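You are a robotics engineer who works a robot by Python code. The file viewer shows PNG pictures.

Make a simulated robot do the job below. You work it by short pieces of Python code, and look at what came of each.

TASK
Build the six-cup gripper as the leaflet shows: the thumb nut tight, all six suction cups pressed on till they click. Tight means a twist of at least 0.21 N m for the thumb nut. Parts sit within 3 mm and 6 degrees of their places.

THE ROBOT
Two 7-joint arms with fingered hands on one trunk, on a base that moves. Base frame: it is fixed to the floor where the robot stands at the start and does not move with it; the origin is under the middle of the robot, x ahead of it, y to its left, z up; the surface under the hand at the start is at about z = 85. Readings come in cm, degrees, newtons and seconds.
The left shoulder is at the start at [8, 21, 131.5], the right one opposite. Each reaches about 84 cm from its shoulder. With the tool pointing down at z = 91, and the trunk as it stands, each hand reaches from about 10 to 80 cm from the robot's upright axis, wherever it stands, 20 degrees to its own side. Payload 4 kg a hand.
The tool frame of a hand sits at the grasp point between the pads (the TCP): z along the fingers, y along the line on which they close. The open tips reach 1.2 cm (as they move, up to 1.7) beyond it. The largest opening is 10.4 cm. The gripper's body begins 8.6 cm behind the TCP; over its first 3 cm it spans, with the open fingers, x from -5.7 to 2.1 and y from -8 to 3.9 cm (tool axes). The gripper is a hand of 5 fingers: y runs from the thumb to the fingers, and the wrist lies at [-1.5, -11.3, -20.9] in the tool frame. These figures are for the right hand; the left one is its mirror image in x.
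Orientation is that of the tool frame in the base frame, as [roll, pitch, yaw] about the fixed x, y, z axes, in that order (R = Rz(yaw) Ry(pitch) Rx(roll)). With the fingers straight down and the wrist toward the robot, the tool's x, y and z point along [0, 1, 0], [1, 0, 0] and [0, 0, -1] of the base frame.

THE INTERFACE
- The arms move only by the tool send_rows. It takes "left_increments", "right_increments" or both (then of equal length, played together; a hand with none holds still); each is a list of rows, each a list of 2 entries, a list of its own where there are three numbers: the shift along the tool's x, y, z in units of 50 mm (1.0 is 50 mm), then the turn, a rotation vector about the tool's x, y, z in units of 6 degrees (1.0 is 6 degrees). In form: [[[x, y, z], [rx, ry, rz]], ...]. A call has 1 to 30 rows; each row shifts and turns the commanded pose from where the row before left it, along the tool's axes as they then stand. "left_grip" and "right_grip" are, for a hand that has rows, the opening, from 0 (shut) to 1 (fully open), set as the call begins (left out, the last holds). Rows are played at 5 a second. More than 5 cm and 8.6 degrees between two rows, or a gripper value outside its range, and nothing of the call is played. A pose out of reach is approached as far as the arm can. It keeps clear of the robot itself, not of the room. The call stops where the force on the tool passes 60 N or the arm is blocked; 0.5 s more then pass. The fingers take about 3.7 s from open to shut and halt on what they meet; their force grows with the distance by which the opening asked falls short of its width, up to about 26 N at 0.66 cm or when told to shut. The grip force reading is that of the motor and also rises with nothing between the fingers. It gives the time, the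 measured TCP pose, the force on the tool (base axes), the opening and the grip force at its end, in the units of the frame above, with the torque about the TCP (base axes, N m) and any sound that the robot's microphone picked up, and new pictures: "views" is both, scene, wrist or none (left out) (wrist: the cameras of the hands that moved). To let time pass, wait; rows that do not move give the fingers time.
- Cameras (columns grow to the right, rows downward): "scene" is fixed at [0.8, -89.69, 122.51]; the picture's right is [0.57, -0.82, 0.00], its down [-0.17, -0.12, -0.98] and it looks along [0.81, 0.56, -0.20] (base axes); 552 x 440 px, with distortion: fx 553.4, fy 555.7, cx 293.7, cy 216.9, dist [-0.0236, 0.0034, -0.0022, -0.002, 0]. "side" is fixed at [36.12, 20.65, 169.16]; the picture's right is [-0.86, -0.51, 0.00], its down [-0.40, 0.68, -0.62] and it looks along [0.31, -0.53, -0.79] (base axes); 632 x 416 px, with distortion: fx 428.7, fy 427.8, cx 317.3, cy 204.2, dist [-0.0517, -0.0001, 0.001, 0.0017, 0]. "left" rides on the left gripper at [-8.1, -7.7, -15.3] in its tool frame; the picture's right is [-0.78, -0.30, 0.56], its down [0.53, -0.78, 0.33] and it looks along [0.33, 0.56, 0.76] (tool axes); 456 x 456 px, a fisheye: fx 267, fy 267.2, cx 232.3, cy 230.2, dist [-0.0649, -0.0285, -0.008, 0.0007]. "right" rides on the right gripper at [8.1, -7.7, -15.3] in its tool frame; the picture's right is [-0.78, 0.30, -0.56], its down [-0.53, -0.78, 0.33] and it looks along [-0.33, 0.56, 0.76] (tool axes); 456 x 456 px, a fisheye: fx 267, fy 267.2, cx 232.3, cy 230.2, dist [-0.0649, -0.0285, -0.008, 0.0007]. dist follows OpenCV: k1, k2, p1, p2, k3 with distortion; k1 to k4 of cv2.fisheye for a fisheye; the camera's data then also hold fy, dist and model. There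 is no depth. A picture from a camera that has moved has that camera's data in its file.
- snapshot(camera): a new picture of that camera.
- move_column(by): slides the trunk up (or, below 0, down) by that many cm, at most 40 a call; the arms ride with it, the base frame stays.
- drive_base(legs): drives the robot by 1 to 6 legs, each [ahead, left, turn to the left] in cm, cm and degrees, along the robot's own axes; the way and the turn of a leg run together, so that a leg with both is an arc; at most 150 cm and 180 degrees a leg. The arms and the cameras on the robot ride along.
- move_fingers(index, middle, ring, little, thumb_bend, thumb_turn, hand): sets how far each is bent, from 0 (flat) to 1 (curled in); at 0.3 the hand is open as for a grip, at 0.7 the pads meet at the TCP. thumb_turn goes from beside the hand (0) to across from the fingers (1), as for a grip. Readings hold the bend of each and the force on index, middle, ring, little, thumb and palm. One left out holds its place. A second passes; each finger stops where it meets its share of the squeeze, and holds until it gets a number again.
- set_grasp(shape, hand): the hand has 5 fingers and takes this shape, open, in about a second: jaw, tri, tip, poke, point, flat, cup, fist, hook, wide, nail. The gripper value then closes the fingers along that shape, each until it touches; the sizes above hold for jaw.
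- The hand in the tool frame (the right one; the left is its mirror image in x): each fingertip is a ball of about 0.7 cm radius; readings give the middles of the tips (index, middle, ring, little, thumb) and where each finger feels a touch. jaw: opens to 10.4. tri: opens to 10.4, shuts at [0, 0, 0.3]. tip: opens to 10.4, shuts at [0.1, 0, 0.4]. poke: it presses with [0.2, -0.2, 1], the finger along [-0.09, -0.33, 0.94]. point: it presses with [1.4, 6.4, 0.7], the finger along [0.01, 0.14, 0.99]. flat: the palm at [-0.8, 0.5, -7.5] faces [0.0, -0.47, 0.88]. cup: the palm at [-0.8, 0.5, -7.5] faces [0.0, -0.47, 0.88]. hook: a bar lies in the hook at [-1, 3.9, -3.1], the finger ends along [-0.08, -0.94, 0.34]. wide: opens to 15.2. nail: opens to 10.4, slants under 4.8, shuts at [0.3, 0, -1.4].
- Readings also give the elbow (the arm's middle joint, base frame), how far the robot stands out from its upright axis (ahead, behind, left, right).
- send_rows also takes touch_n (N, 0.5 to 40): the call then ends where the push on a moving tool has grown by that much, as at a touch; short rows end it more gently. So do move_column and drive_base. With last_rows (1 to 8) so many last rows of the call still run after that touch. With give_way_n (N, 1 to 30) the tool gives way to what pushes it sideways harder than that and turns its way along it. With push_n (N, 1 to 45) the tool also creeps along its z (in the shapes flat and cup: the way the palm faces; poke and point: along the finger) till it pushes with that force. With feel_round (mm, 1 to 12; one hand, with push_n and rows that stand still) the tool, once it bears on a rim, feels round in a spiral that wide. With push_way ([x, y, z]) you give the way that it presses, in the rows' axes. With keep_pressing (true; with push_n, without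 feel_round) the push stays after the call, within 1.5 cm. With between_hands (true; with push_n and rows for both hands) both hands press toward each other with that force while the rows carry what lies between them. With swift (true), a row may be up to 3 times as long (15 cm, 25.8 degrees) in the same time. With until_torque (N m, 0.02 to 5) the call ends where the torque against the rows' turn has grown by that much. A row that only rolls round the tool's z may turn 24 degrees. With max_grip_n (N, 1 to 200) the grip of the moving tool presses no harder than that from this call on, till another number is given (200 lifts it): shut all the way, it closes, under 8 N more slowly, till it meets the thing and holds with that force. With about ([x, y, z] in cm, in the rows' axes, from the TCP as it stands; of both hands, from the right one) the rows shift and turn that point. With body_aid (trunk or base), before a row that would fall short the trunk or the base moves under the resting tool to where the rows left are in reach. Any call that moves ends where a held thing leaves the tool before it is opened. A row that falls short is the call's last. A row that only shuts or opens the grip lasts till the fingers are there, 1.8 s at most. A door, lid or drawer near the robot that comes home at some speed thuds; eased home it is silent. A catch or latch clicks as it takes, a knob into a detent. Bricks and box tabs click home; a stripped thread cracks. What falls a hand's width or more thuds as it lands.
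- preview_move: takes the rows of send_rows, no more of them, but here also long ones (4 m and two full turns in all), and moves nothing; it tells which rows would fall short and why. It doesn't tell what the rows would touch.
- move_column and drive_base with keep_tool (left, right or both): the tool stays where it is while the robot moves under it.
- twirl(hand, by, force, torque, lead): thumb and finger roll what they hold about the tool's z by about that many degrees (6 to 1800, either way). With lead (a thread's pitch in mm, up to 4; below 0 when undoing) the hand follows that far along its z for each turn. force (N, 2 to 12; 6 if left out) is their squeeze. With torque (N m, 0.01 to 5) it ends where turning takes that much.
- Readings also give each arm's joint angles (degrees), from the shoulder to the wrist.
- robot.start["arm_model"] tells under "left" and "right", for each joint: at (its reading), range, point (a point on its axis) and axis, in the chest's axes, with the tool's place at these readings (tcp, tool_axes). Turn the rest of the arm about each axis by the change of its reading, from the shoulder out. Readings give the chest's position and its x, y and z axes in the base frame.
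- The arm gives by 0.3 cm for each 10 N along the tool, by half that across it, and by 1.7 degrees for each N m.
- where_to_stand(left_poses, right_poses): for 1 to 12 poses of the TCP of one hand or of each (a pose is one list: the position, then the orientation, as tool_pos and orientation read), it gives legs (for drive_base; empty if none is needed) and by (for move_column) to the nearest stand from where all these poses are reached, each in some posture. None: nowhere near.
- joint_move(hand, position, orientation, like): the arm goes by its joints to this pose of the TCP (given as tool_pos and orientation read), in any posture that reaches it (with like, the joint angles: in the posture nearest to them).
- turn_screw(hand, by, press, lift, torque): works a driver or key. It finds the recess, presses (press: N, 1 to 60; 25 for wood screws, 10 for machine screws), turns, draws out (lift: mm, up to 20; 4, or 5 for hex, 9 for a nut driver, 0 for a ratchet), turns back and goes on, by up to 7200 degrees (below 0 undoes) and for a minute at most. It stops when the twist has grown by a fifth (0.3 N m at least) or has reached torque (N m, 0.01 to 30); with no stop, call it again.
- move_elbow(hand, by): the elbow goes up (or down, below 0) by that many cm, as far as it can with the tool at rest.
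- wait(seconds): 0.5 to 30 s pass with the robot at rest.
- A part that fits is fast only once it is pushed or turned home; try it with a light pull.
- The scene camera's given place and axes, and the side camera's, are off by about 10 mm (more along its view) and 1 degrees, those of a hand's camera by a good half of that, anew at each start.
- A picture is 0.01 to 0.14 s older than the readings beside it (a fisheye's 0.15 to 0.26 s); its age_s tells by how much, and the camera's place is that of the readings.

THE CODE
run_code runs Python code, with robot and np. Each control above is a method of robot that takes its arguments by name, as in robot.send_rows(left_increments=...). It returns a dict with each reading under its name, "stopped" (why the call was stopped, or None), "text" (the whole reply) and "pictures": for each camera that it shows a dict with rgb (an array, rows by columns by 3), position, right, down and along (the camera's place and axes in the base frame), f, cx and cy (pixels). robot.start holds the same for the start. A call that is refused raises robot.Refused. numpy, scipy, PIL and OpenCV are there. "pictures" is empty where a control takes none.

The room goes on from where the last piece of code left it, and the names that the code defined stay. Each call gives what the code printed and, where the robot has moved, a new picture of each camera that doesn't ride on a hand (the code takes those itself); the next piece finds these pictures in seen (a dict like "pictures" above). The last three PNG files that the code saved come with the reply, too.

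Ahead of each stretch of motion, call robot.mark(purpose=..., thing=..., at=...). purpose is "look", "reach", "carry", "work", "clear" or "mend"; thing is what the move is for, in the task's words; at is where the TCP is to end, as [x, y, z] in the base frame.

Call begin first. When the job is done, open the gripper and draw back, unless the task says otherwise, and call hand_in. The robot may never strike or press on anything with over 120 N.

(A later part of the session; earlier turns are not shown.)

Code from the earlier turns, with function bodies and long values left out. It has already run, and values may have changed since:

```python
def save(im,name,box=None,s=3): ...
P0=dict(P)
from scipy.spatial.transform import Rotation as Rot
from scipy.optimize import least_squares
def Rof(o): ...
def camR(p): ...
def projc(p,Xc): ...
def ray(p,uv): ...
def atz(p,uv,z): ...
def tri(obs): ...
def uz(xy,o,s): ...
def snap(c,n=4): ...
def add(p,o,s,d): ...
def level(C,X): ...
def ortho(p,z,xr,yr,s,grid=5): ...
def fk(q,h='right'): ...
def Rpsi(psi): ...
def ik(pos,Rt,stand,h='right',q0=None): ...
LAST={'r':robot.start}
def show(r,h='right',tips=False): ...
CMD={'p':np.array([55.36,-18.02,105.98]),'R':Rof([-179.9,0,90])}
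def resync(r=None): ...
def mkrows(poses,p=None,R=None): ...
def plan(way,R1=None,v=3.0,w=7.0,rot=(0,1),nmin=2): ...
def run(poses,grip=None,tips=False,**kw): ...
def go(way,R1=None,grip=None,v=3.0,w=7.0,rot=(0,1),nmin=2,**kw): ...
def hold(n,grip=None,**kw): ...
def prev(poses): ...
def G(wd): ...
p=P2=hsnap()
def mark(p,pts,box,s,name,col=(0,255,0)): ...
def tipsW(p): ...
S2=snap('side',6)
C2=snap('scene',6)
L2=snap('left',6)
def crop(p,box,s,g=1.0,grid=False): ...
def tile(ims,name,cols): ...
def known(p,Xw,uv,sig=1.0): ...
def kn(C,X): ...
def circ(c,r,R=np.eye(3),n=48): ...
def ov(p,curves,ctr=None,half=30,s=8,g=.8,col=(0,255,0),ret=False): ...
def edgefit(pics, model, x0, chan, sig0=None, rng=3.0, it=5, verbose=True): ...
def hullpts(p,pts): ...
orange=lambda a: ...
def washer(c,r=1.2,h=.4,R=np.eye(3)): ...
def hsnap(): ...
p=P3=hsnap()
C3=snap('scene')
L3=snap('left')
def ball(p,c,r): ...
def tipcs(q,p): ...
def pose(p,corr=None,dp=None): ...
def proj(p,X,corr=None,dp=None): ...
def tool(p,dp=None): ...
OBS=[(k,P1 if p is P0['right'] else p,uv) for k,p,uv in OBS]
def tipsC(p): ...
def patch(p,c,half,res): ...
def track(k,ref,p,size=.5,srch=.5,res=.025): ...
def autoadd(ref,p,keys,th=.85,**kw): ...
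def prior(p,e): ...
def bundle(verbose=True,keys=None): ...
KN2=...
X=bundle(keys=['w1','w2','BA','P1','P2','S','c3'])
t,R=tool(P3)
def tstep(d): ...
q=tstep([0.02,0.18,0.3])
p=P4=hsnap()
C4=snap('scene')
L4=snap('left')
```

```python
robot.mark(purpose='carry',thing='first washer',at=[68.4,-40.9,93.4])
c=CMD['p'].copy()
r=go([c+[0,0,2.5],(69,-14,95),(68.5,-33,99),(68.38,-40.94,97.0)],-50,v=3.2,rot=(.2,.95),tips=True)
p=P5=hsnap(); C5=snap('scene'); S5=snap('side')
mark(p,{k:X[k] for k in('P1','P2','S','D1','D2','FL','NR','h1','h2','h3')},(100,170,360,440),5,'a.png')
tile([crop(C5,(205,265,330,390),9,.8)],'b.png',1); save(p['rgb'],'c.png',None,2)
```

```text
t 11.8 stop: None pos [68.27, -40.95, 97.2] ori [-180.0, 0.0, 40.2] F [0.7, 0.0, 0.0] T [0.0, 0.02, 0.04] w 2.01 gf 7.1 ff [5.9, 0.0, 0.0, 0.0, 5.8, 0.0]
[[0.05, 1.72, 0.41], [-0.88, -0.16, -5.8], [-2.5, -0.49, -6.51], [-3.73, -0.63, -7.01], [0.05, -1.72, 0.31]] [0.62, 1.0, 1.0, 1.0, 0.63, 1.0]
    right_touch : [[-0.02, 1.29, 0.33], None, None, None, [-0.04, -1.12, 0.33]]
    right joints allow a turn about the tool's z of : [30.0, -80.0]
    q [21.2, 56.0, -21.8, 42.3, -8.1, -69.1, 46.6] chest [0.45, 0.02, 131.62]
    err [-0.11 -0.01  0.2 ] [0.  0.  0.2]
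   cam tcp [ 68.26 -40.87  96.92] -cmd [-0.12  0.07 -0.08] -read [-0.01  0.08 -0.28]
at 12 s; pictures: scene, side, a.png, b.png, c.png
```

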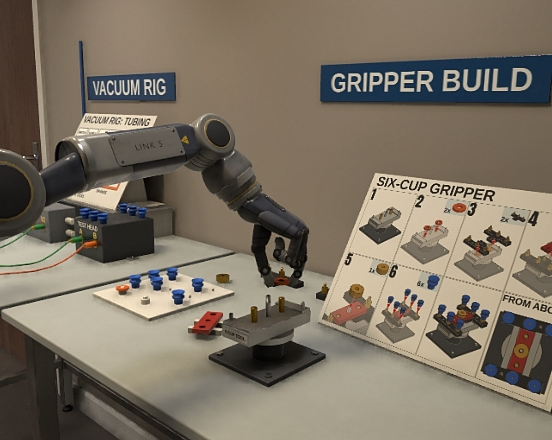

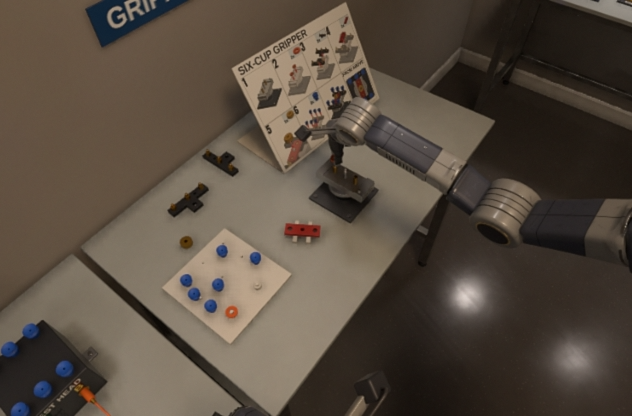

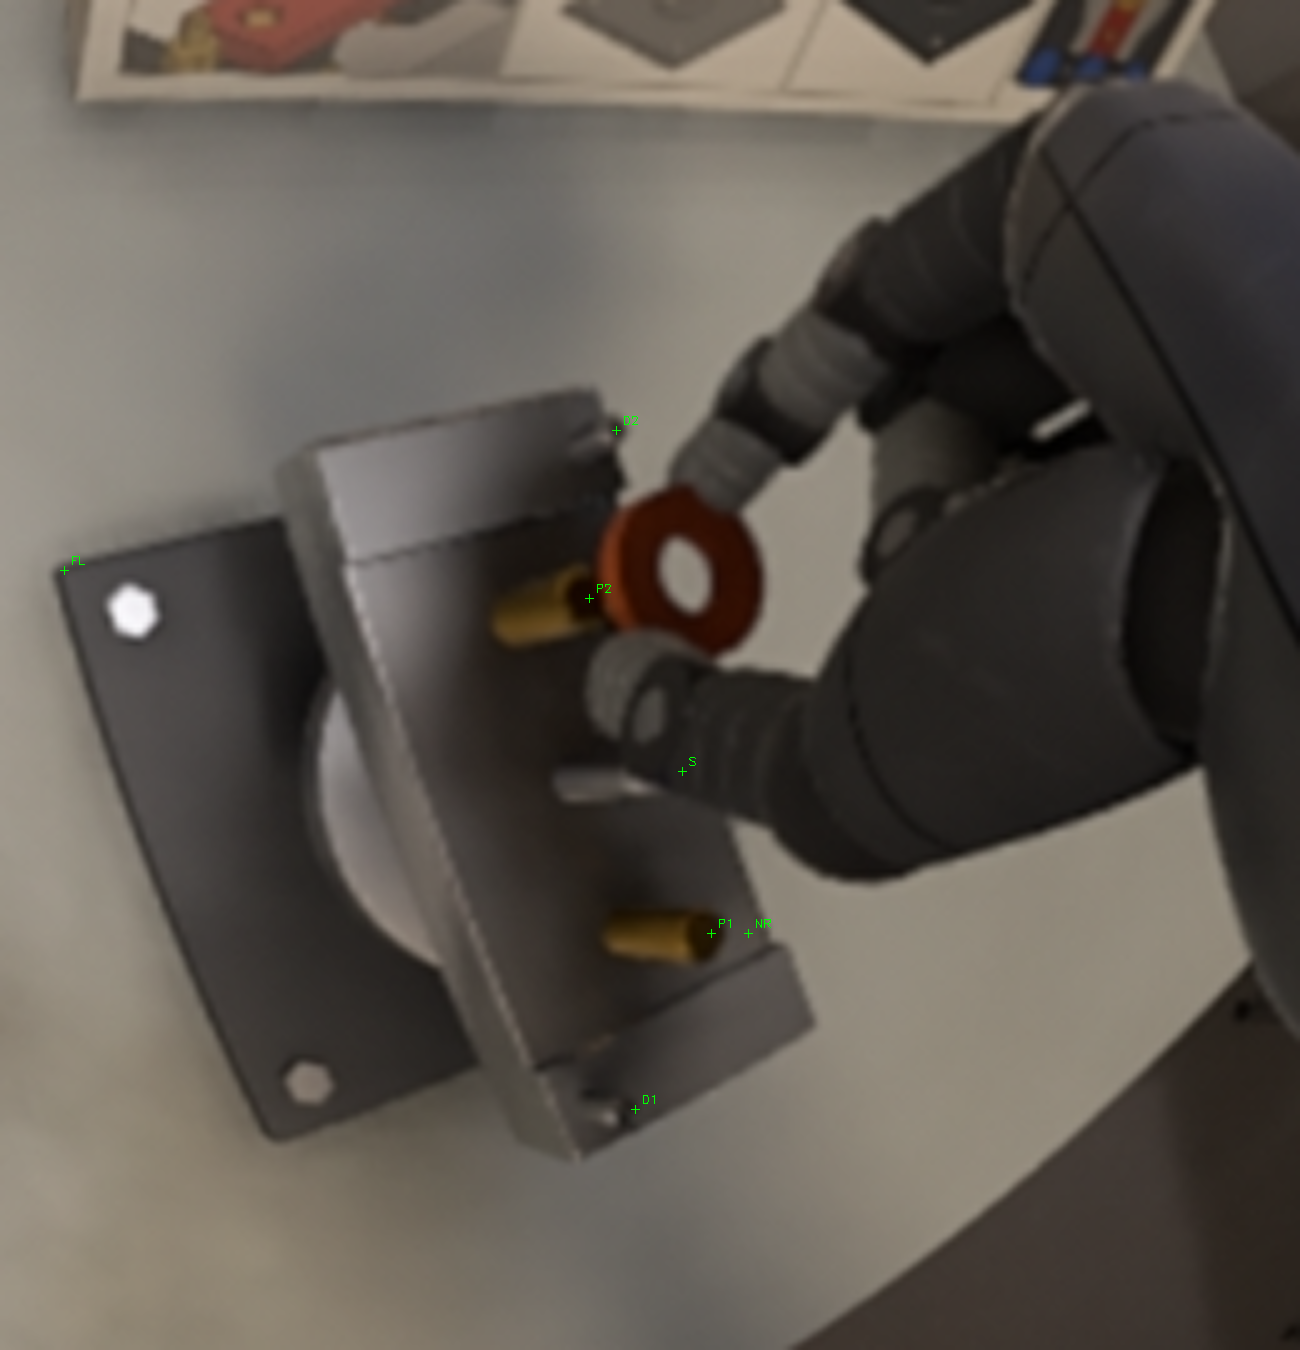

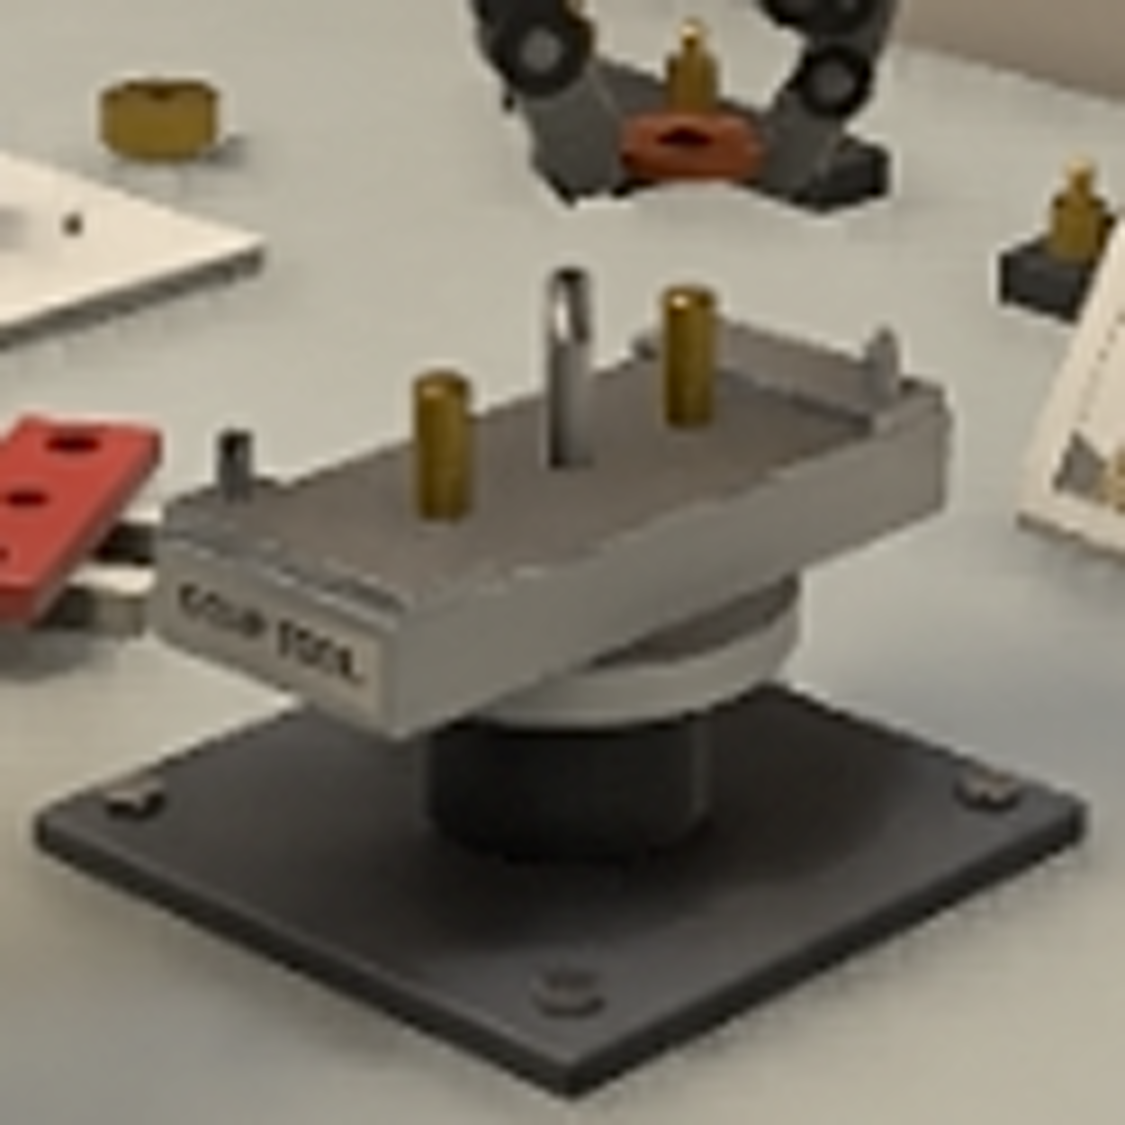

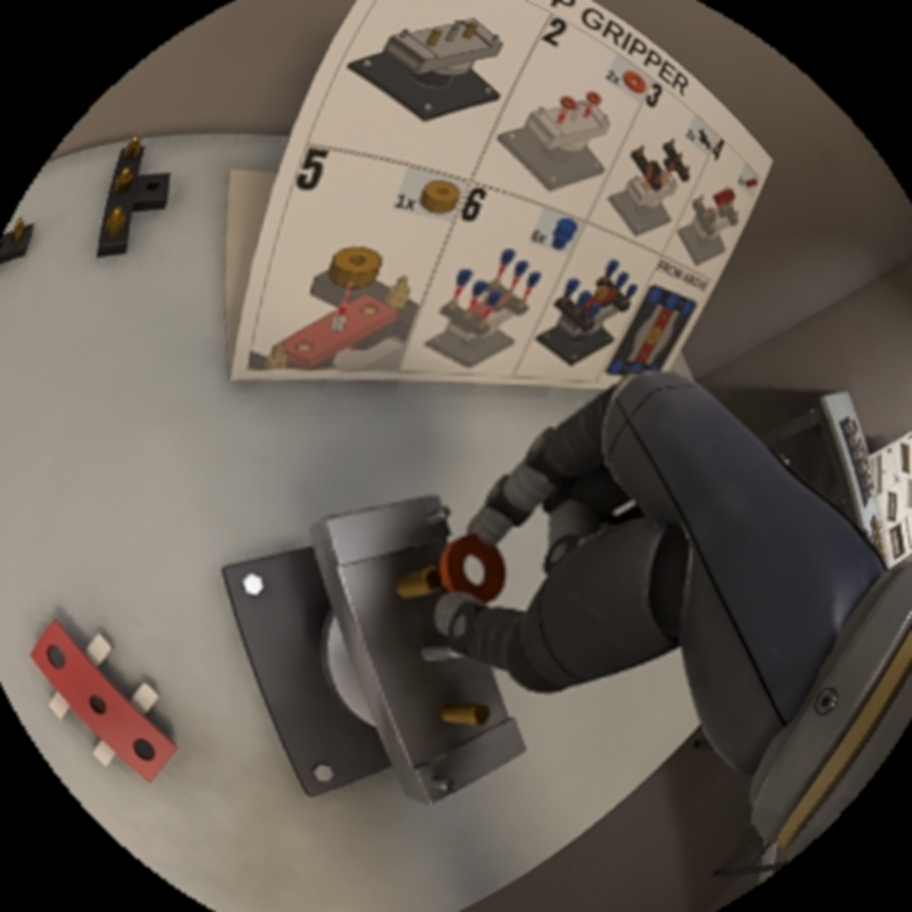

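```python
tile([crop(P5,(185,240,265,320),8,.55),crop(P5,(190,335,270,415),8,.55),crop(P5,(10,308,90,388),8,.8),crop(P5,(25,58,105,138),8,.7)],'a.png',2)
```

```text
at 12 s; pictures: a.png
```

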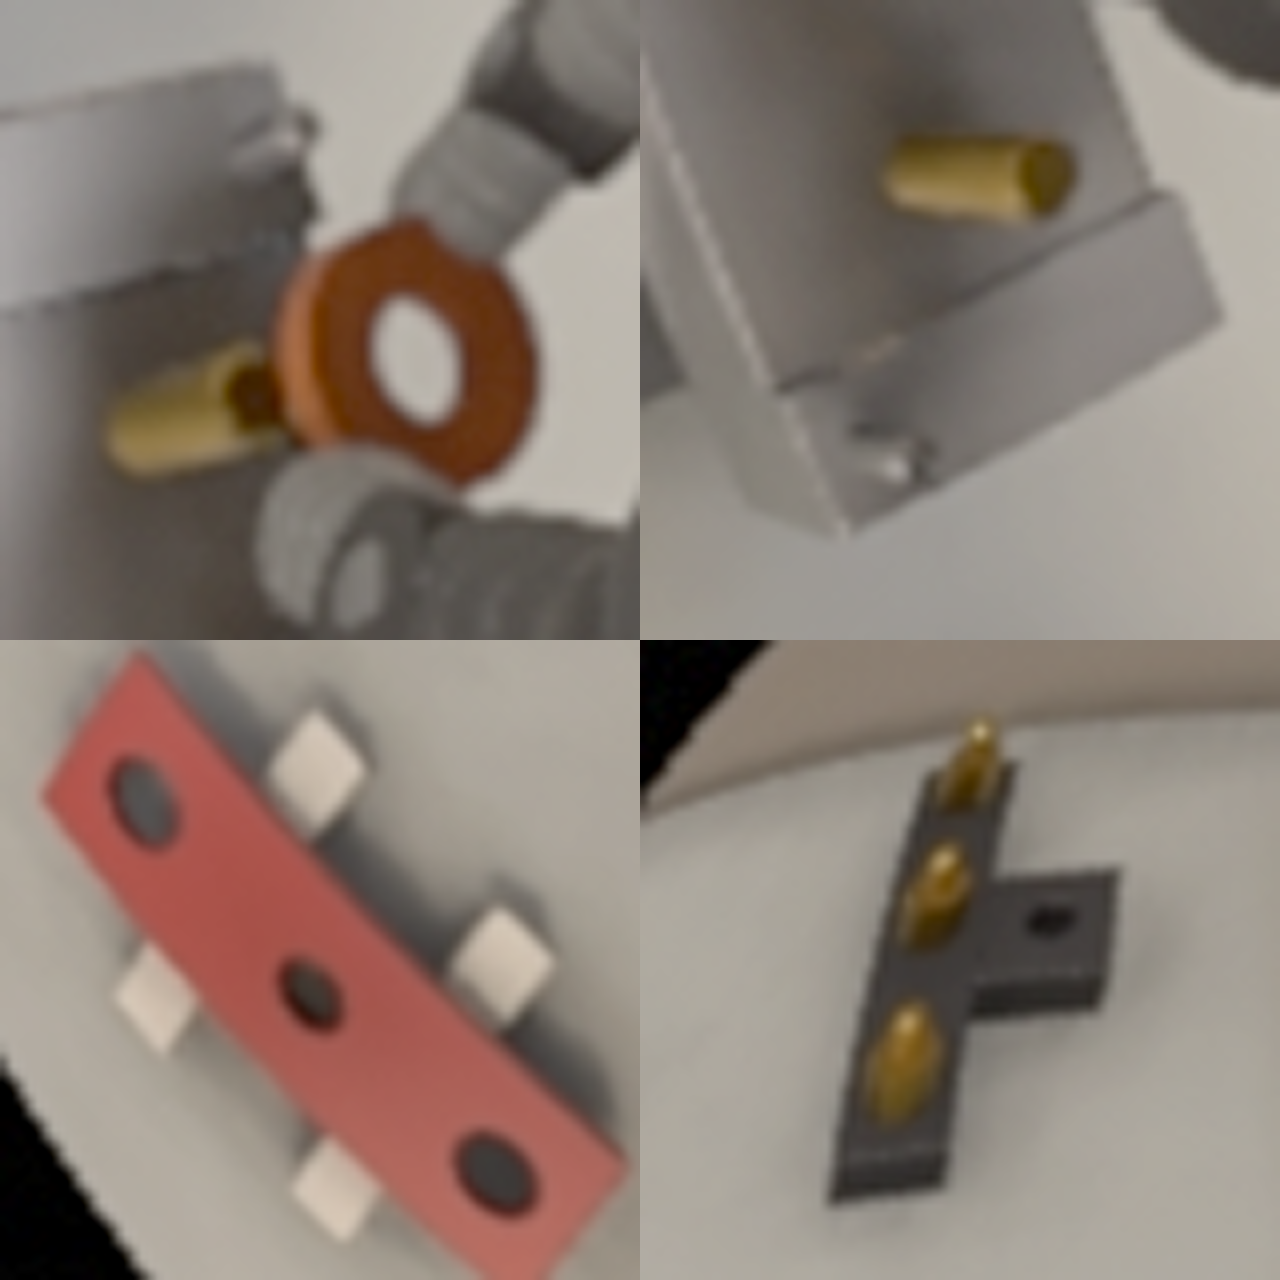

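```python
add(P5,(185,240),8,dict(P2=(255,393),D2=(303,124)))
add(P5,(190,335),8,dict(P1=(408,177),D1=(284,464),pNL=(207,536),pNR=(587,320)))
add(P5,(10,308),8,dict(h1=(144,165),h2=(311,354),h3=(496,534)))
add(P5,(25,58),8,dict(B1=(343,80),B3=(272,368),B_h=(411,281)))
add(P5,(100,170),5,dict(FL=(55,571),NL=(274,1143),bNL=(310,1082),bFL=(133,611),pFL=(314,447),pFR=(596,386)))
OBS=[o for o in OBS if not(o[0] in('P1','P2','S','D1','D2','NL','NR','FR') and o[1]['cam']=='scene')]
add(C5,(205,265),9,dict(P1=(443,378),P2=(690,292),S=(569,272),D1=(235,433),D2=(885,331),NL=(34,819),NR=(568,1075),FR=(1087,807),bNL=(135,785),pFR=(947,387),pNL=(160,510)))
add(P0['side'],(150,135),6,dict(B_h=(460,130)))
add(S2,(300,145),12,dict(bFL=(180,608),pNL=(740,620),pNR=(897,443),pFL=(195,322)))
def level2(C,X):
    return np.r_[(X['P1'][2]-X['P2'][2])/.02,(X['D1'][2]-X['D2'][2])/.02,((X['P1']+X['P2'])/2-X['S'])[:2]/.02,((X['D1']+X['D2'])/2-X['S'])[:2]/.02,(X['FL'][2]-X['NL'][2])/.03,(X['NR'][2]-X['NL'][2])/.03,(X['A_h'][2]-X['B_h'][2])/.03]
EXTRA=[level,level2]
autoadd(P3,P4,['BA','BB','BD','c1','c2','c3','c4','w1','nut'])
X=bundle()
def intool(p,uv,z):
    t,R=tool(p); o,d=ray(p,uv); o=R.T@(o-t); d=R.T@d; return o+d*(z-o[2])/d[2]
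uvw=uz((417,360),(185,240),8)
print('washer in tool',intool(P5,uvw,.33))
t,R=tool(P5); wc=tri([(P5,uvw),(C5,uz((692,148),(205,265),9))]); print('tri',wc,R.T@(wc-t),'tcp',t)
t4,R4=tool(P4); print('P4 washer',t4+R4@[0,.09,.32])
```

```text
['BA 0.99 [ 0.9 -0.8]', 'BB 0.99 [ 1.9 -0.2]', 'BD 1.00 [ 1.  -0.2]', 'c1 0.98 [ 0.9 -0.1]', 'c2 0.98 [ 1.  -0.4]', 'c3 0.99 [ 1.3 -0.5]', 'c4 0.99 [ 1.5 -0.5]', 'w1 0.98 [ 2.1 -0.9]', 'nut 0.99 [0.9 0.1]']
scene [ 0.4  -1.07  1.23  0.57 -0.35 -1.31] [0.26 0.25 0.33 0.13 0.15 0.13]
side [-0.46 -0.14 -2.3  -0.52 -0.06  0.24] [0.37 0.33 0.24 0.18 0.21 0.14]
left [ 0.04 -0.78  0.23  0.39 -0.08  0.2 ] [0.18 0.15 0.2  0.17 0.2  0.14]
right [-0.26 -0.34  0.02  0.34 -0.12 -0.07] [0.05 0.06 0.07 0.14 0.13 0.13]
dp [-0.1  -0.06  0.03  0.    0.04 -0.06] true-cmd [-0.04 -0.04  0.03] true-read [ 0.07  0.03 -0.09]
dp [ 0.05  0.08 -0.01  0.02 -0.02  0.01] true-cmd [ 0.01  0.07 -0.01] true-read [ 0.09  0.04 -0.22]
dp [-0.13 -0.09  0.28  0.    0.01  0.02] true-cmd [-0.1   0.06  0.34] true-read [ 0.05 -0.09  0.14]
dp [ 0.05 -0.06  0.08 -0.01  0.04  0.01] true-cmd [-0.07  0.01 -0.  ] true-read [ 0.04  0.02 -0.2 ]
dp [-0.05  0.04 -0.02  0.02 -0.05 -0.  ] true-cmd [-0.03  0.    0.02] true-read [ 0.08 -0.03 -0.08]
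A1 [ 99.31 -14.47  88.21] [0.15 0.11 0.11] [0.4, 0.4, 0.3, 0.3]
A2 [ 98.6  -18.82  88.21] [0.15 0.11 0.11] [0.2, 0.0, 0.1, 0.1]
A3 [ 97.82 -23.22  88.21] [0.15 0.11 0.11] [0.4, 0.5, 0.2, 0.3]
A_h [ 96.06 -18.39  86.14] [0.15 0.1  0.12] [0.3, 0.2, 0.0, 0.3]
B1 [104.   -33.48  88.21] [0.18 0.13 0.11] [0.1, 0.4, 0.2, 0.2]
B3 [ 95.2  -32.45  88.23] [0.14 0.11 0.11] [0.7, 0.1, 0.2, 0.5, 0.2]
BA [66.61  5.34 85.64] [0.08 0.08 0.09] [1.1, 0.4, 0.3, 0.1, 0.2, 0.2, 0.1]
BB [ 64.49 -14.39  85.65] [0.05 0.06 0.08] [0.2, 0.1, 0.2, 0.1, 0.2, 0.4, 0.2]
BC [ 85.23 -16.62  85.66] [0.11 0.08 0.09] [0.2, 0.3, 0.4, 0.3]
BD [87.41  3.13 85.67] [0.14 0.09 0.09] [0.3, 0.1, 0.4, 0.1, 0.3, 0.1]
B_h [ 99.24 -35.55  86.14] [0.17 0.13 0.12] [0.1, 0.2]
D1 [ 60.12 -37.83  93.56] [0.08 0.08 0.09] [0.6, 0.2, 0.1]
D2 [ 70.84 -43.35  93.56] [0.08 0.1  0.09] [0.3, 0.0, 0.3]
FL [ 72.5  -34.87  85.69] [0.08 0.08 0.1 ] [0.2, 0.3, 0.1, 0.2]
NL [ 59.79 -33.52  85.69] [0.07 0.08 0.1 ] [0.2, 0.3]
NR [ 58.3  -46.28  85.69] [0.11 0.11 0.1 ] [0.3, 0.1]
P1 [ 62.5  -40.26  94.36] [0.08 0.09 0.09] [0.1, 0.1, 0.2]
P2 [ 68.48 -40.91  94.36] [0.07 0.09 0.09] [0.2, 0.2, 0.1]
S [ 65.48 -40.58  95.41] [0.07 0.09 0.11] [1.2, 0.3]
bFL [ 71.21 -35.99  86.28] [0.08 0.1  0.23] [0.1, 0.3]
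bNL [ 60.91 -34.87  86.28] [0.07 0.08 0.1 ] [0.0, 0.0]
c1 [82.76 -0.57 87.84] [0.11 0.08 0.09] [0.5, 0.5, 0.3, 0.1, 0.1, 0.2, 0.2]
c2 [79.08  1.1  87.84] [0.1  0.07 0.09] [0.4, 0.2, 0.3, 0.2, 0.1, 0.1, 0.3]
c3 [74.29  1.4  87.84] [0.08 0.07 0.09] [0.4, 0.2, 0.1, 0.2, 0.1, 0.2, 0.2]
c4 [76.08 -3.29 87.85] [0.08 0.06 0.08] [0.5, 0.2, 0.5, 0.1, 0.1, 0.1, 0.1]
c5 [ 80.66 -10.46  87.85] [0.09 0.08 0.09] [0.7, 0.2, 0.5, 0.1]
c6 [ 73.04 -12.86  87.86] [0.07 0.07 0.09] [0.7, 0.2, 0.1, 0.2]
h1 [ 71.   -23.91  86.82] [0.06 0.06 0.08] [0.1, 0.2, 0.2, 0.5, 0.2, 0.3]
h2 [ 68.31 -25.24  86.81] [0.06 0.06 0.08] [0.3, 0.1, 0.1, 0.2, 0.2, 0.1]
h3 [ 65.62 -26.55  86.82] [0.06 0.06 0.08] [0.2, 0.1, 0.3, 0.2, 0.1]
nut [90.34 -8.65 86.51] [0.13 0.08 0.1 ] [0.3, 0.4, 0.4, 0.1, 0.1, 0.1, 0.2]
pFL [ 72.39 -38.55  92.18] [0.08 0.15 0.27] [0.0, 0.1]
pFR [ 71.72 -44.16  92.43] [0.08 0.1  0.1 ] [0.0, 0.0]
pNL [ 59.19 -37.09  92.34] [0.08 0.08 0.09] [0.2, 0.2, 0.2]
pNR [ 58.53 -42.87  92.21] [0.1  0.12 0.15] [0.0, 0.0]
w1 [70.04  0.03 87.17] [0.08 0.06 0.09] [0.2, 0.4, 0.2, 0.2, 0.2, 0.1, 0.4]
w2 [69.16 -7.91 87.18] [0.06 0.06 0.09] [0.0, 0.2, 0.0, 0.1, 0.3, 0.2]
washer in tool [-0.17  0.2   0.33]
tri [ 68.35 -40.97  96.98] [0.   0.06 0.01] tcp [ 68.31 -40.93  97.  ]
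P4 washer [69.27 -7.93 86.85]
at 12 s; pictures: none, as the robot has not moved
```

```python
def setcmd(p):
    CMD['p']=CMD['p']+(tool(p)[0]-p['cmd'])
r=go([CMD['p']+[.14,.11,-1.95]],v=1.0)
p=P6=hsnap(); C6=snap('scene')
def loc(p,ref,keys,th=.85,keep=False,**kw):
    p['dp']=np.r_[(p['tcp']+p['tcpc']+p['cmd'])/3-p['tcpc'],0,0,0]; ks=[];uvs=[]
    for k in keys:
        uv,sc=track(k,ref,p,**kw)
        if sc>th: ks.append(k); uvs.append(uv)
    # points as the reference picture saw them
    XX=np.array([atz(ref,[o[2] for o in OBS if o[0]==k and o[1] is ref][0],X[k][2]) for k in ks]); uvs=np.array(uvs)
    s=least_squares(lambda e:np.r_[((proj(p,XX,None,e)-uvs)/.3).ravel(),prior(p,e)*.7],p['dp'],loss='soft_l1'); p['dp']=s.x
    print('   loc',dict(zip(ks,np.round(np.linalg.norm(proj(p,XX)-uvs,axis=1),1).tolist())),'tcp',tool(p)[0],'-cmd',tool(p)[0]-p['cmd'],'-read',tool(p)[0]-p['tcp'],'rot',s.x[3:])
    if keep: OBS.extend((k,p,uv) for k,uv in zip(ks,uvs))
loc(P6,P5,['P1','FL','NL','bNL','bFL','pFL','pNL','pNR','h1','h2','h3','B_h','D1'],keep=True)
def post(c,r,h): return [circ(c,r),circ(np.array(c)-[0,0,h],r)]
t,R=tool(P6); wc=t+R@[-.06,.11,.12]; print(wc,X['P2'])
cs=post(X['P2'],.4,2.4)+washer(wc,.48,.4)+washer(wc,1.27,.4)
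tile([ov(P6,cs,half=40,s=8,g=.6),ov(C6,cs,half=20,s=16)],'a.png',2)
```

```text
t 12.6 stop: None pos [68.39, -40.83, 95.29] ori [179.9, 0.1, 40.4] F [-0.2, -1.0, 0.4] T [0.02, 0.02, 0.03] w 2.04 gf 6.9 ff [6.0, 0.1, 0.1, 0.0, 6.0, 0.0]
    right_touch : [[0.01, 1.34, 0.33], None, None, None, [0.12, -1.1, 0.31]]
    right joints allow a turn about the tool's z of : [30.0, -80.0]
    q [20.6, 55.4, -22.0, 39.6, -8.8, -66.3, 47.9] chest [0.47, 0.02, 131.62]
    err [-0.13  0.    0.24] [-0.14  0.01  0.4 ]
   cam tcp [ 68.57 -40.72  95.25] -cmd [0.05 0.11 0.2 ] -read [ 0.18  0.11 -0.04]
   loc {'P1': 0.5, 'FL': 0.1, 'NL': 0.1, 'bNL': 0.1, 'bFL': 0.1, 'pFL': 0.3, 'pNL': 0.3, 'pNR': 0.1, 'h1': 0.1, 'h2': 0.1, 'h3': 0.1, 'B_h': 0.1, 'D1': 0.7} tcp [ 68.53 -40.68  95.34] -cmd [0.01 0.15 0.29] -read [0.14 0.15 0.05] rot [0.09 0.03 0.04]
[ 68.55 -40.8   95.22] [ 68.48 -40.91  94.36]
at 13 s; pictures: scene, side, a.png
```

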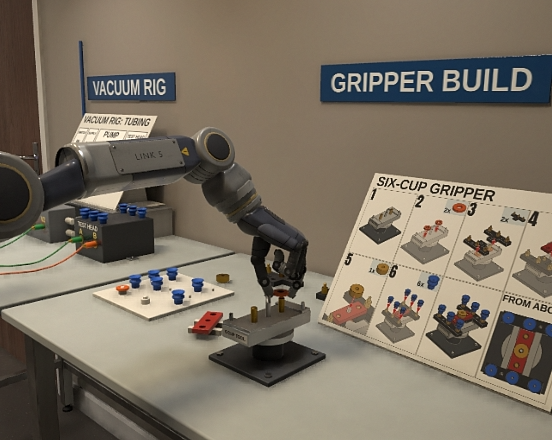

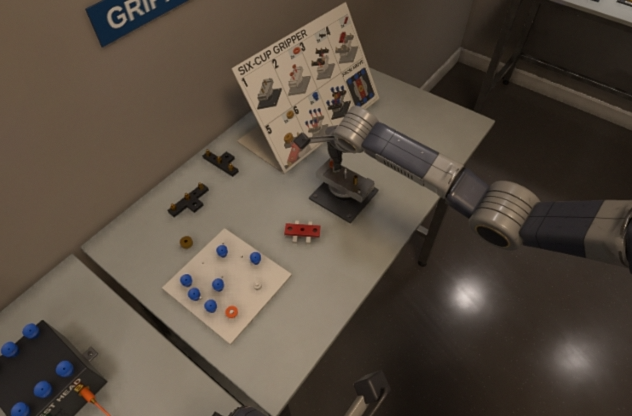

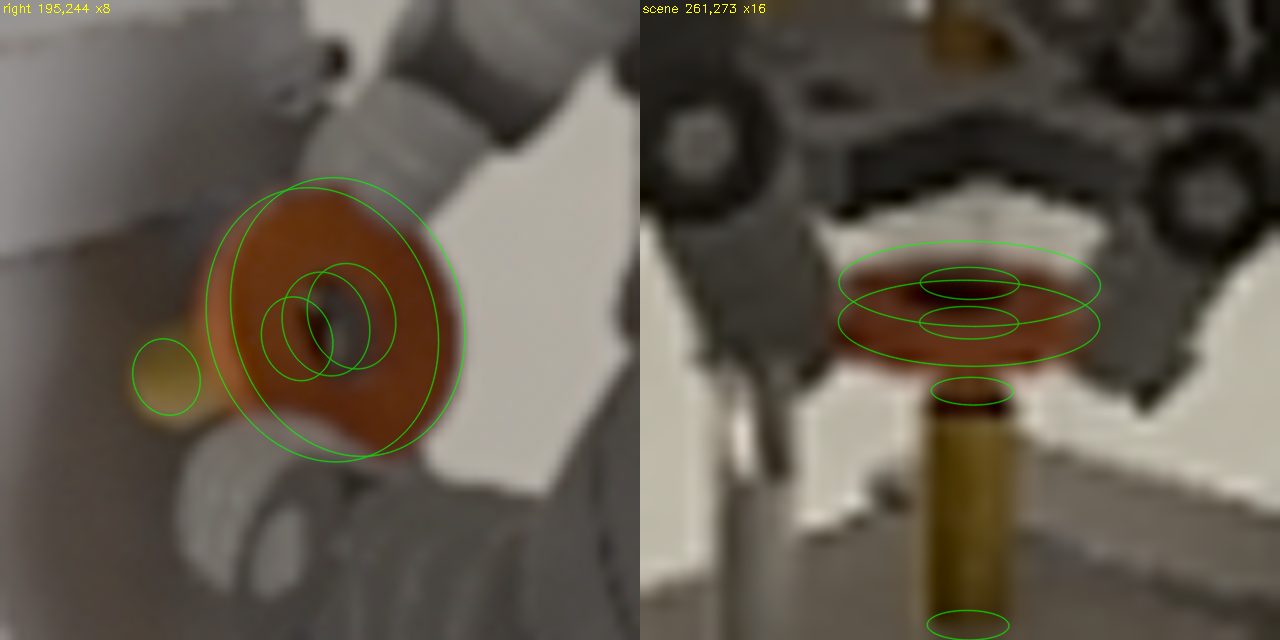

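```python
OBS=[o for o in OBS if o[1] is not P6]
old=P6
r=robot.snapshot(camera='right'); print(r['text'],r['taken'],r['pictures']['right']['age_s'])
p=P6=hsnap(); C6=snap('scene')
loc(P6,P5,['P1','FL','NL','bNL','bFL','pFL','pNL','pNR','h1','h2','h3','B_h','D1'],keep=True)
t,R=tool(P6); wc=t+R@[-.06,.11,.12]; print(wc,X['P2'])
cs=post(X['P2'],.4,2.4)+washer(wc,.48,.4)+washer(wc,1.27,.4)
tile([ov(P6,cs,half=40,s=8,g=.6),ov(C6,cs,half=20,s=16)],'a.png',2)
```

```text
taken  0.219
   cam tcp [ 68.57 -40.72  95.25] -cmd [0.05 0.11 0.2 ] -read [ 0.18  0.11 -0.04]
   loc {'P1': 0.5, 'FL': 0.1, 'NL': 0.1, 'bNL': 0.1, 'bFL': 0.1, 'pFL': 0.2, 'pNL': 0.2, 'pNR': 0.1, 'h1': 0.0, 'h2': 0.1, 'h3': 0.1, 'B_h': 0.1, 'D1': 0.7} tcp [ 68.53 -40.67  95.34] -cmd [0.01 0.16 0.29] -read [0.14 0.16 0.05] rot [0.06 0.03 0.03]
[ 68.55 -40.8   95.22] [ 68.48 -40.91  94.36]
at 13 s; pictures: a.png
```

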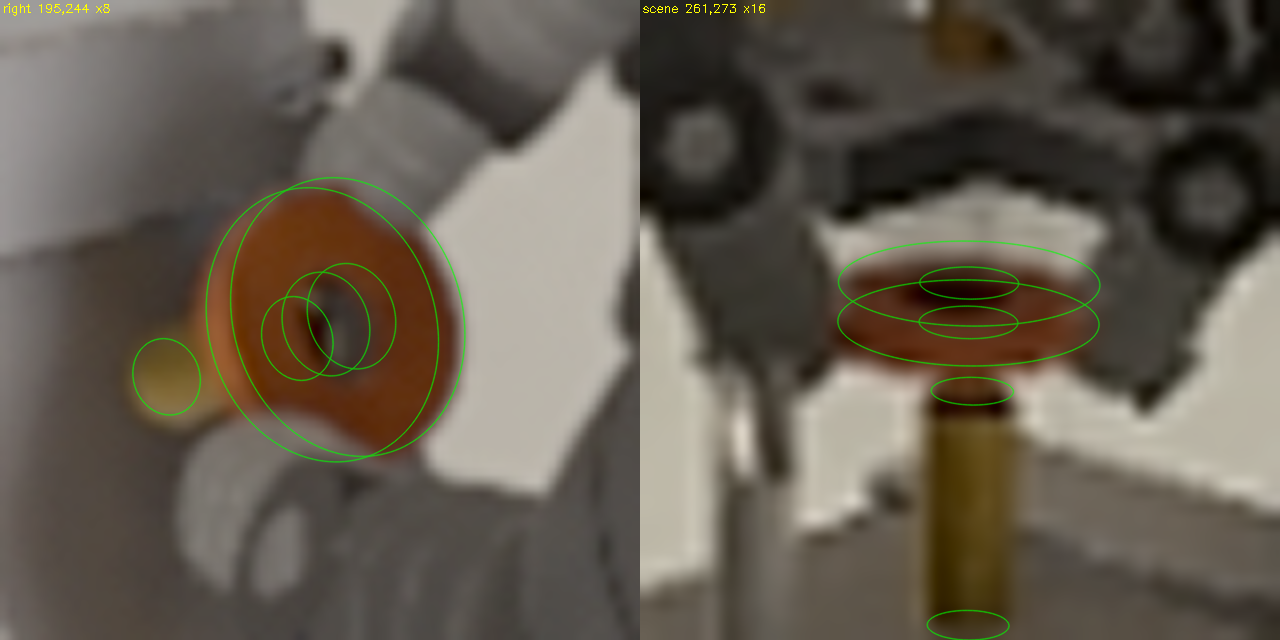

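```python
def go(way,R1=None,grip=None,v=3.0,w=7.0,rot=(0,1),nmin=2,settle=2,**kw):
    ps=plan(way,R1,v,w,rot,nmin); return run((ps+[ps[-1]]*settle)[:30],grip,**kw)
def line(pts,step):
    out=[];a=CMD['p']
    for b in pts:
        b=np.array(b,float); n=max(1,int(np.ceil(np.linalg.norm(b-a)/step-1e-6))); out+=[(a+(b-a)*(i+1)/n,CMD['R']) for i in range(n)]; a=b
    return out
c=CMD['p']+[-.04,-.07,0]
ps=line([(c[0],c[1],94.9),(c[0],c[1],93.6)],.2)
r=run(ps+[ps[-1]]*2,touch_n=2.5)
p=P7=hsnap(); C7=snap('scene')
loc(P7,P5,['P1','FL','NL','bNL','bFL','pFL','pNL','pNR','h1','h2','h3','B_h'])
cs=post(X['P2'],.4,2.4)
tile([ov(P7,cs,half=40,s=8,g=.6),ov(C7,cs,half=20,s=16)],'a.png',2)
```

```text
t 15.0 stop: stopped in row 10 (right hand): the force on the tool changed by as much as was asked; the commanded pose now lies on the row's line, as far along as the tool got pos [68.34, -41.06, 93.77] ori [180.0, 0.1, 40.3] F [0.7, -0.7, 0.0] T [0.01, -0.01, 0.0] w 1.71 gf 7.0 ff [4.2, 0.1, 0.0, 0.1, 2.8, 0.1]
    left_mean force : [0.37, -1.02, 0.21]
    right_mean force : [1.1, -1.08, 1.42]
    right_touch : [[0.19, 0.53, 0.17], None, None, None, [0.02, -0.54, -0.27]]
    right joints allow a turn about the tool's z of : [30.0, -80.0]
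    stopped in row 10 (right hand) : the force on the tool changed by as much as was asked; the commanded pose now lies on the row's line, as far along as the tool got
    q [20.5, 54.9, -22.0, 37.7, -9.1, -63.9, 48.6] chest [0.48, 0.01, 131.62]
    err [-0.14 -0.16  0.17] [-0.06  0.08  0.3 ]
   cam tcp [ 68.43 -40.92  93.69] -cmd [ 0.09  0.14 -0.08] -read [ 0.09  0.14 -0.08]
   loc {'P1': 0.4, 'FL': 0.2, 'NL': 0.2, 'bNL': 0.2, 'bFL': 0.3, 'pNL': 0.3, 'pNR': 0.5, 'h1': 0.2, 'h2': 0.1, 'h3': 0.0, 'B_h': 0.0} tcp [ 68.39 -40.85  93.64] -cmd [ 0.05  0.21 -0.13] -read [ 0.05  0.21 -0.13] rot [ 0.16  0.04 -0.08]
at 15 s; pictures: scene, side, a.png
```

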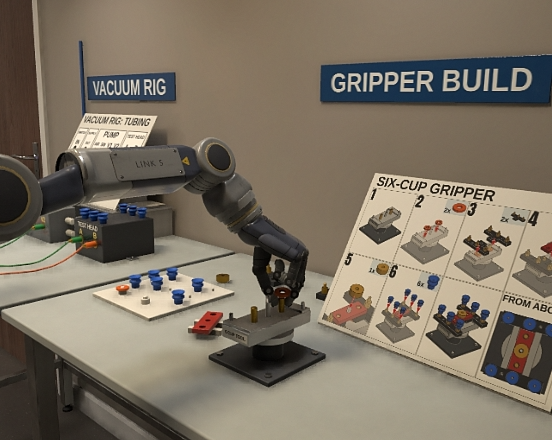

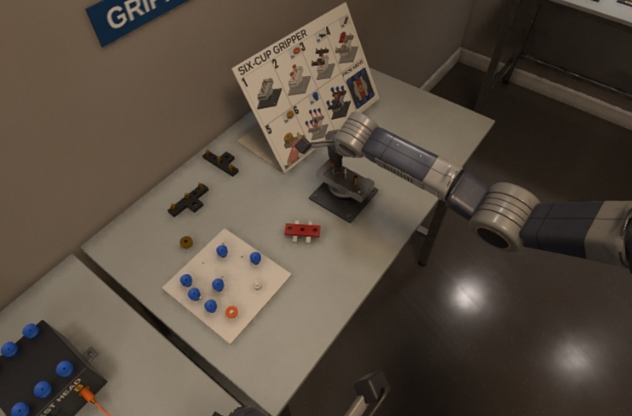

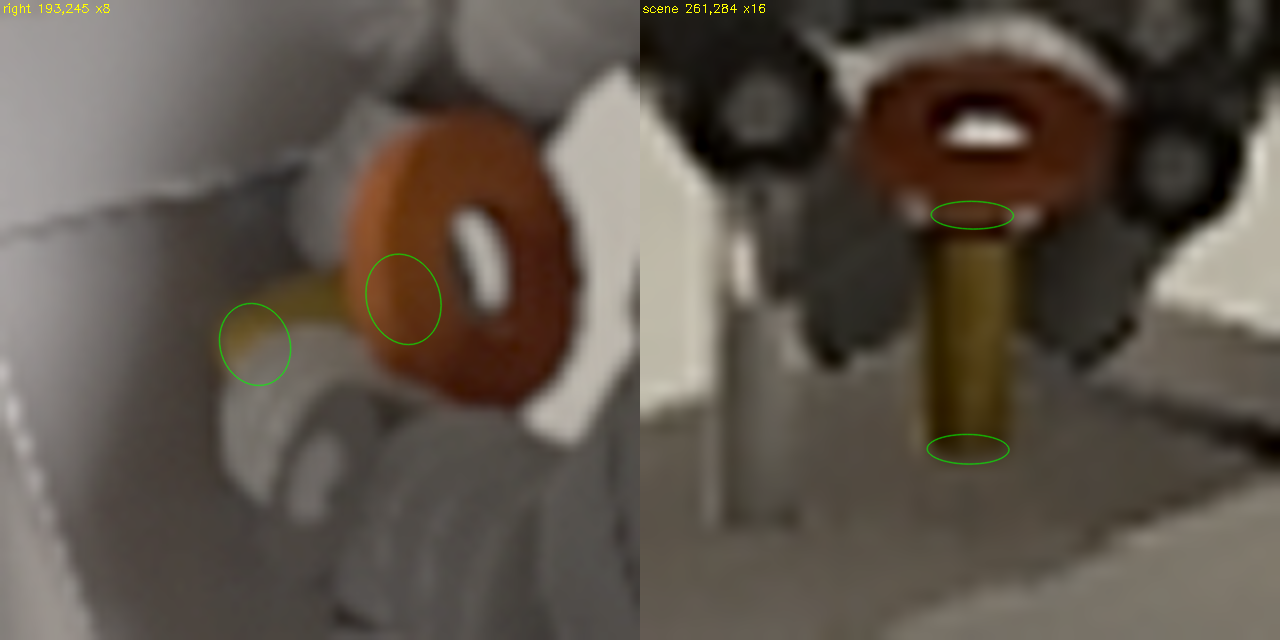

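```python
p=P8=hsnap(); C8=snap('scene',8); S8=snap('side',8)
loc(P8,P5,['FL','NL','bNL','bFL','pNL','pNR','h1','h2','h3','B_h'])
wc=tri([(P8,uz((472,262),(193,245),8)),(C8,uz((985-640,135),(261,284),16))]); print(wc)
def wm(x,r=1.25,h=.4): return washer(x[:3],r,h,Rot.from_rotvec(np.radians([x[3],x[4],0])).as_matrix())
orn=lambda a:100*(a[...,0]-a[...,1])/(a.sum(-1)+15)
x=edgefit([P8,C8],lambda x,p:hullpts(p,np.vstack(wm(x))),np.r_[wc,10,-10],orn)
t,R=tool(P8); print('in tool',R.T@(x[:3]-t),'off post',x[:3]-X['P2'],R.T@(x[:3]-X['P2']),'post in tool',R.T@(X['P2']-t))
cs=post(X['P2'],.4,2.4)+wm(x)+wm(x,.48)
tile([ov(P8,cs,half=40,s=8,g=.6),ov(C8,cs,half=20,s=16,g=.6),ov(P8,[],ctr=wc,half=80,s=4,g=.6),ov(C8,[],ctr=wc,half=40,s=8,g=.6)],'a.png',2)
```

```text
cam tcp [ 68.43 -40.92  93.69] -cmd [ 0.09  0.14 -0.08] -read [ 0.09  0.14 -0.08]
   loc {'FL': 0.1, 'NL': 0.1, 'bNL': 0.2, 'bFL': 0.2, 'pNL': 0.4, 'pNR': 0.4, 'h1': 0.2, 'h2': 0.1, 'h3': 0.0, 'B_h': 0.1} tcp [ 68.38 -40.84  93.64] -cmd [ 0.04  0.22 -0.13] -read [ 0.04  0.22 -0.13] rot [ 0.11  0.01 -0.1 ]
[ 68.55 -41.03  95.2 ]
fit [ 68.56 -41.08  95.09  11.2   -8.9 ] med res px 0.14
in tool [-0.02  0.29 -1.46] off post [ 0.08 -0.17  0.73] [-0.05  0.18 -0.73] post in tool [ 0.04  0.11 -0.72]
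at 15 s; pictures: a.png
```

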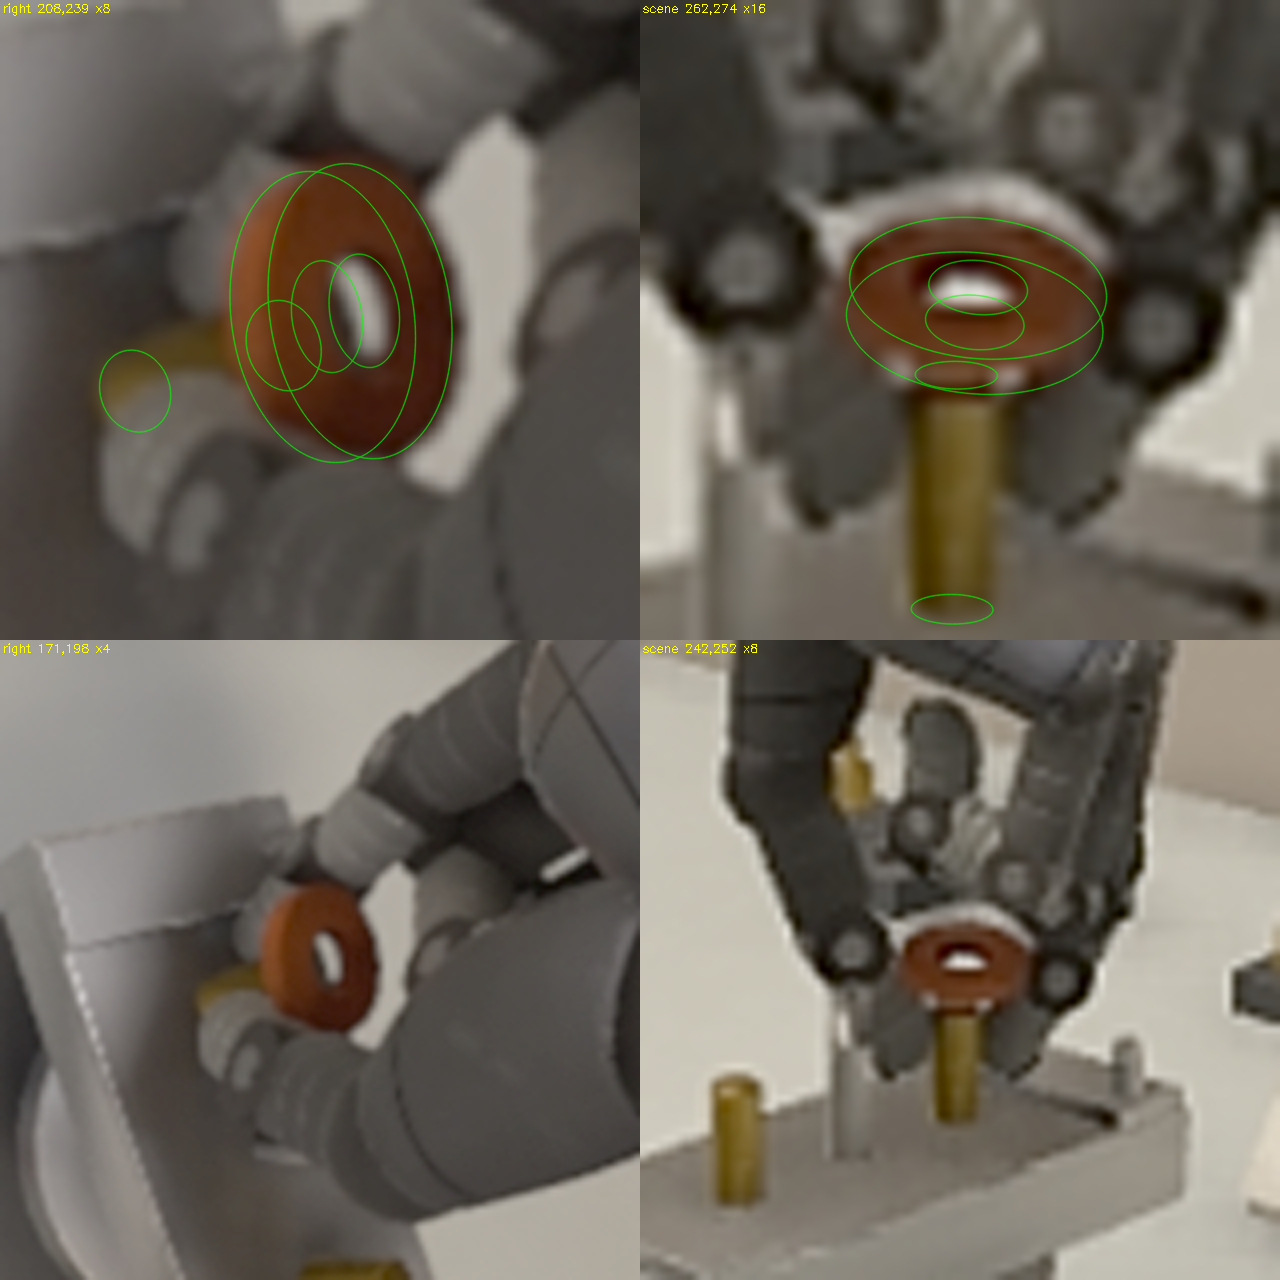

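```python
print(LAST['r']['right_fingertips'],LAST['r']['right_bend'])
robot.mark(purpose='mend',thing='first washer',at=[68.3,-40.8,93.7])
q=tstep([0,-.06,0])
r=run([(q,CMD['R'])]*4,grip=G(2.0),tips=True)
p=P9=hsnap(); C9=snap('scene',8)
tile([ov(P9,[],ctr=X['P2'],half=40,s=8,g=.6),ov(C9,[],ctr=X['P2'],half=20,s=16,g=.6)],'a.png',2)
```

```text
[[0.14, 1.12, 0.29], [-0.91, -0.2, -5.97], [-2.5, -0.49, -6.51], [-3.73, -0.63, -7.01], [0.09, -0.98, 0.12]] [0.68, 1.0, 1.0, 1.0, 0.64, 1.0]
t 16.0 stop: None pos [68.25, -40.76, 93.96] ori [180.0, 0.1, 40.3] F [1.0, -0.6, 0.3] T [-0.03, -0.02, -0.04] w 1.91 gf 0.1 ff [0.5, 0.0, 0.0, 0.0, 0.1, 0.0]
[[0.09, 1.28, 0.28], [-0.9, -0.27, -5.78], [-2.5, -0.49, -6.51], [-3.73, -0.63, -7.01], [0.11, -1.12, 0.09]] [0.66, 1.0, 1.0, 1.0, 0.63, 1.0]
    left_mean force : [0.33, 0.07, -0.26]
    right_mean force : [0.35, -0.41, 0.14]
    right_touch : [[0.04, 0.65, 0.3], None, None, None, None]
    right joints allow a turn about the tool's z of : [30.0, -80.0]
    q [20.6, 54.7, -22.0, 38.1, -9.2, -64.2, 48.6] chest [0.46, 0.02, 131.62]
    err [-0.05  0.25  0.19] [0. 0. 0.]
   cam tcp [ 68.52 -40.96  93.79] -cmd [0.22 0.06 0.02] -read [ 0.27 -0.2  -0.17]
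at 16 s; pictures: scene, side, a.png
```

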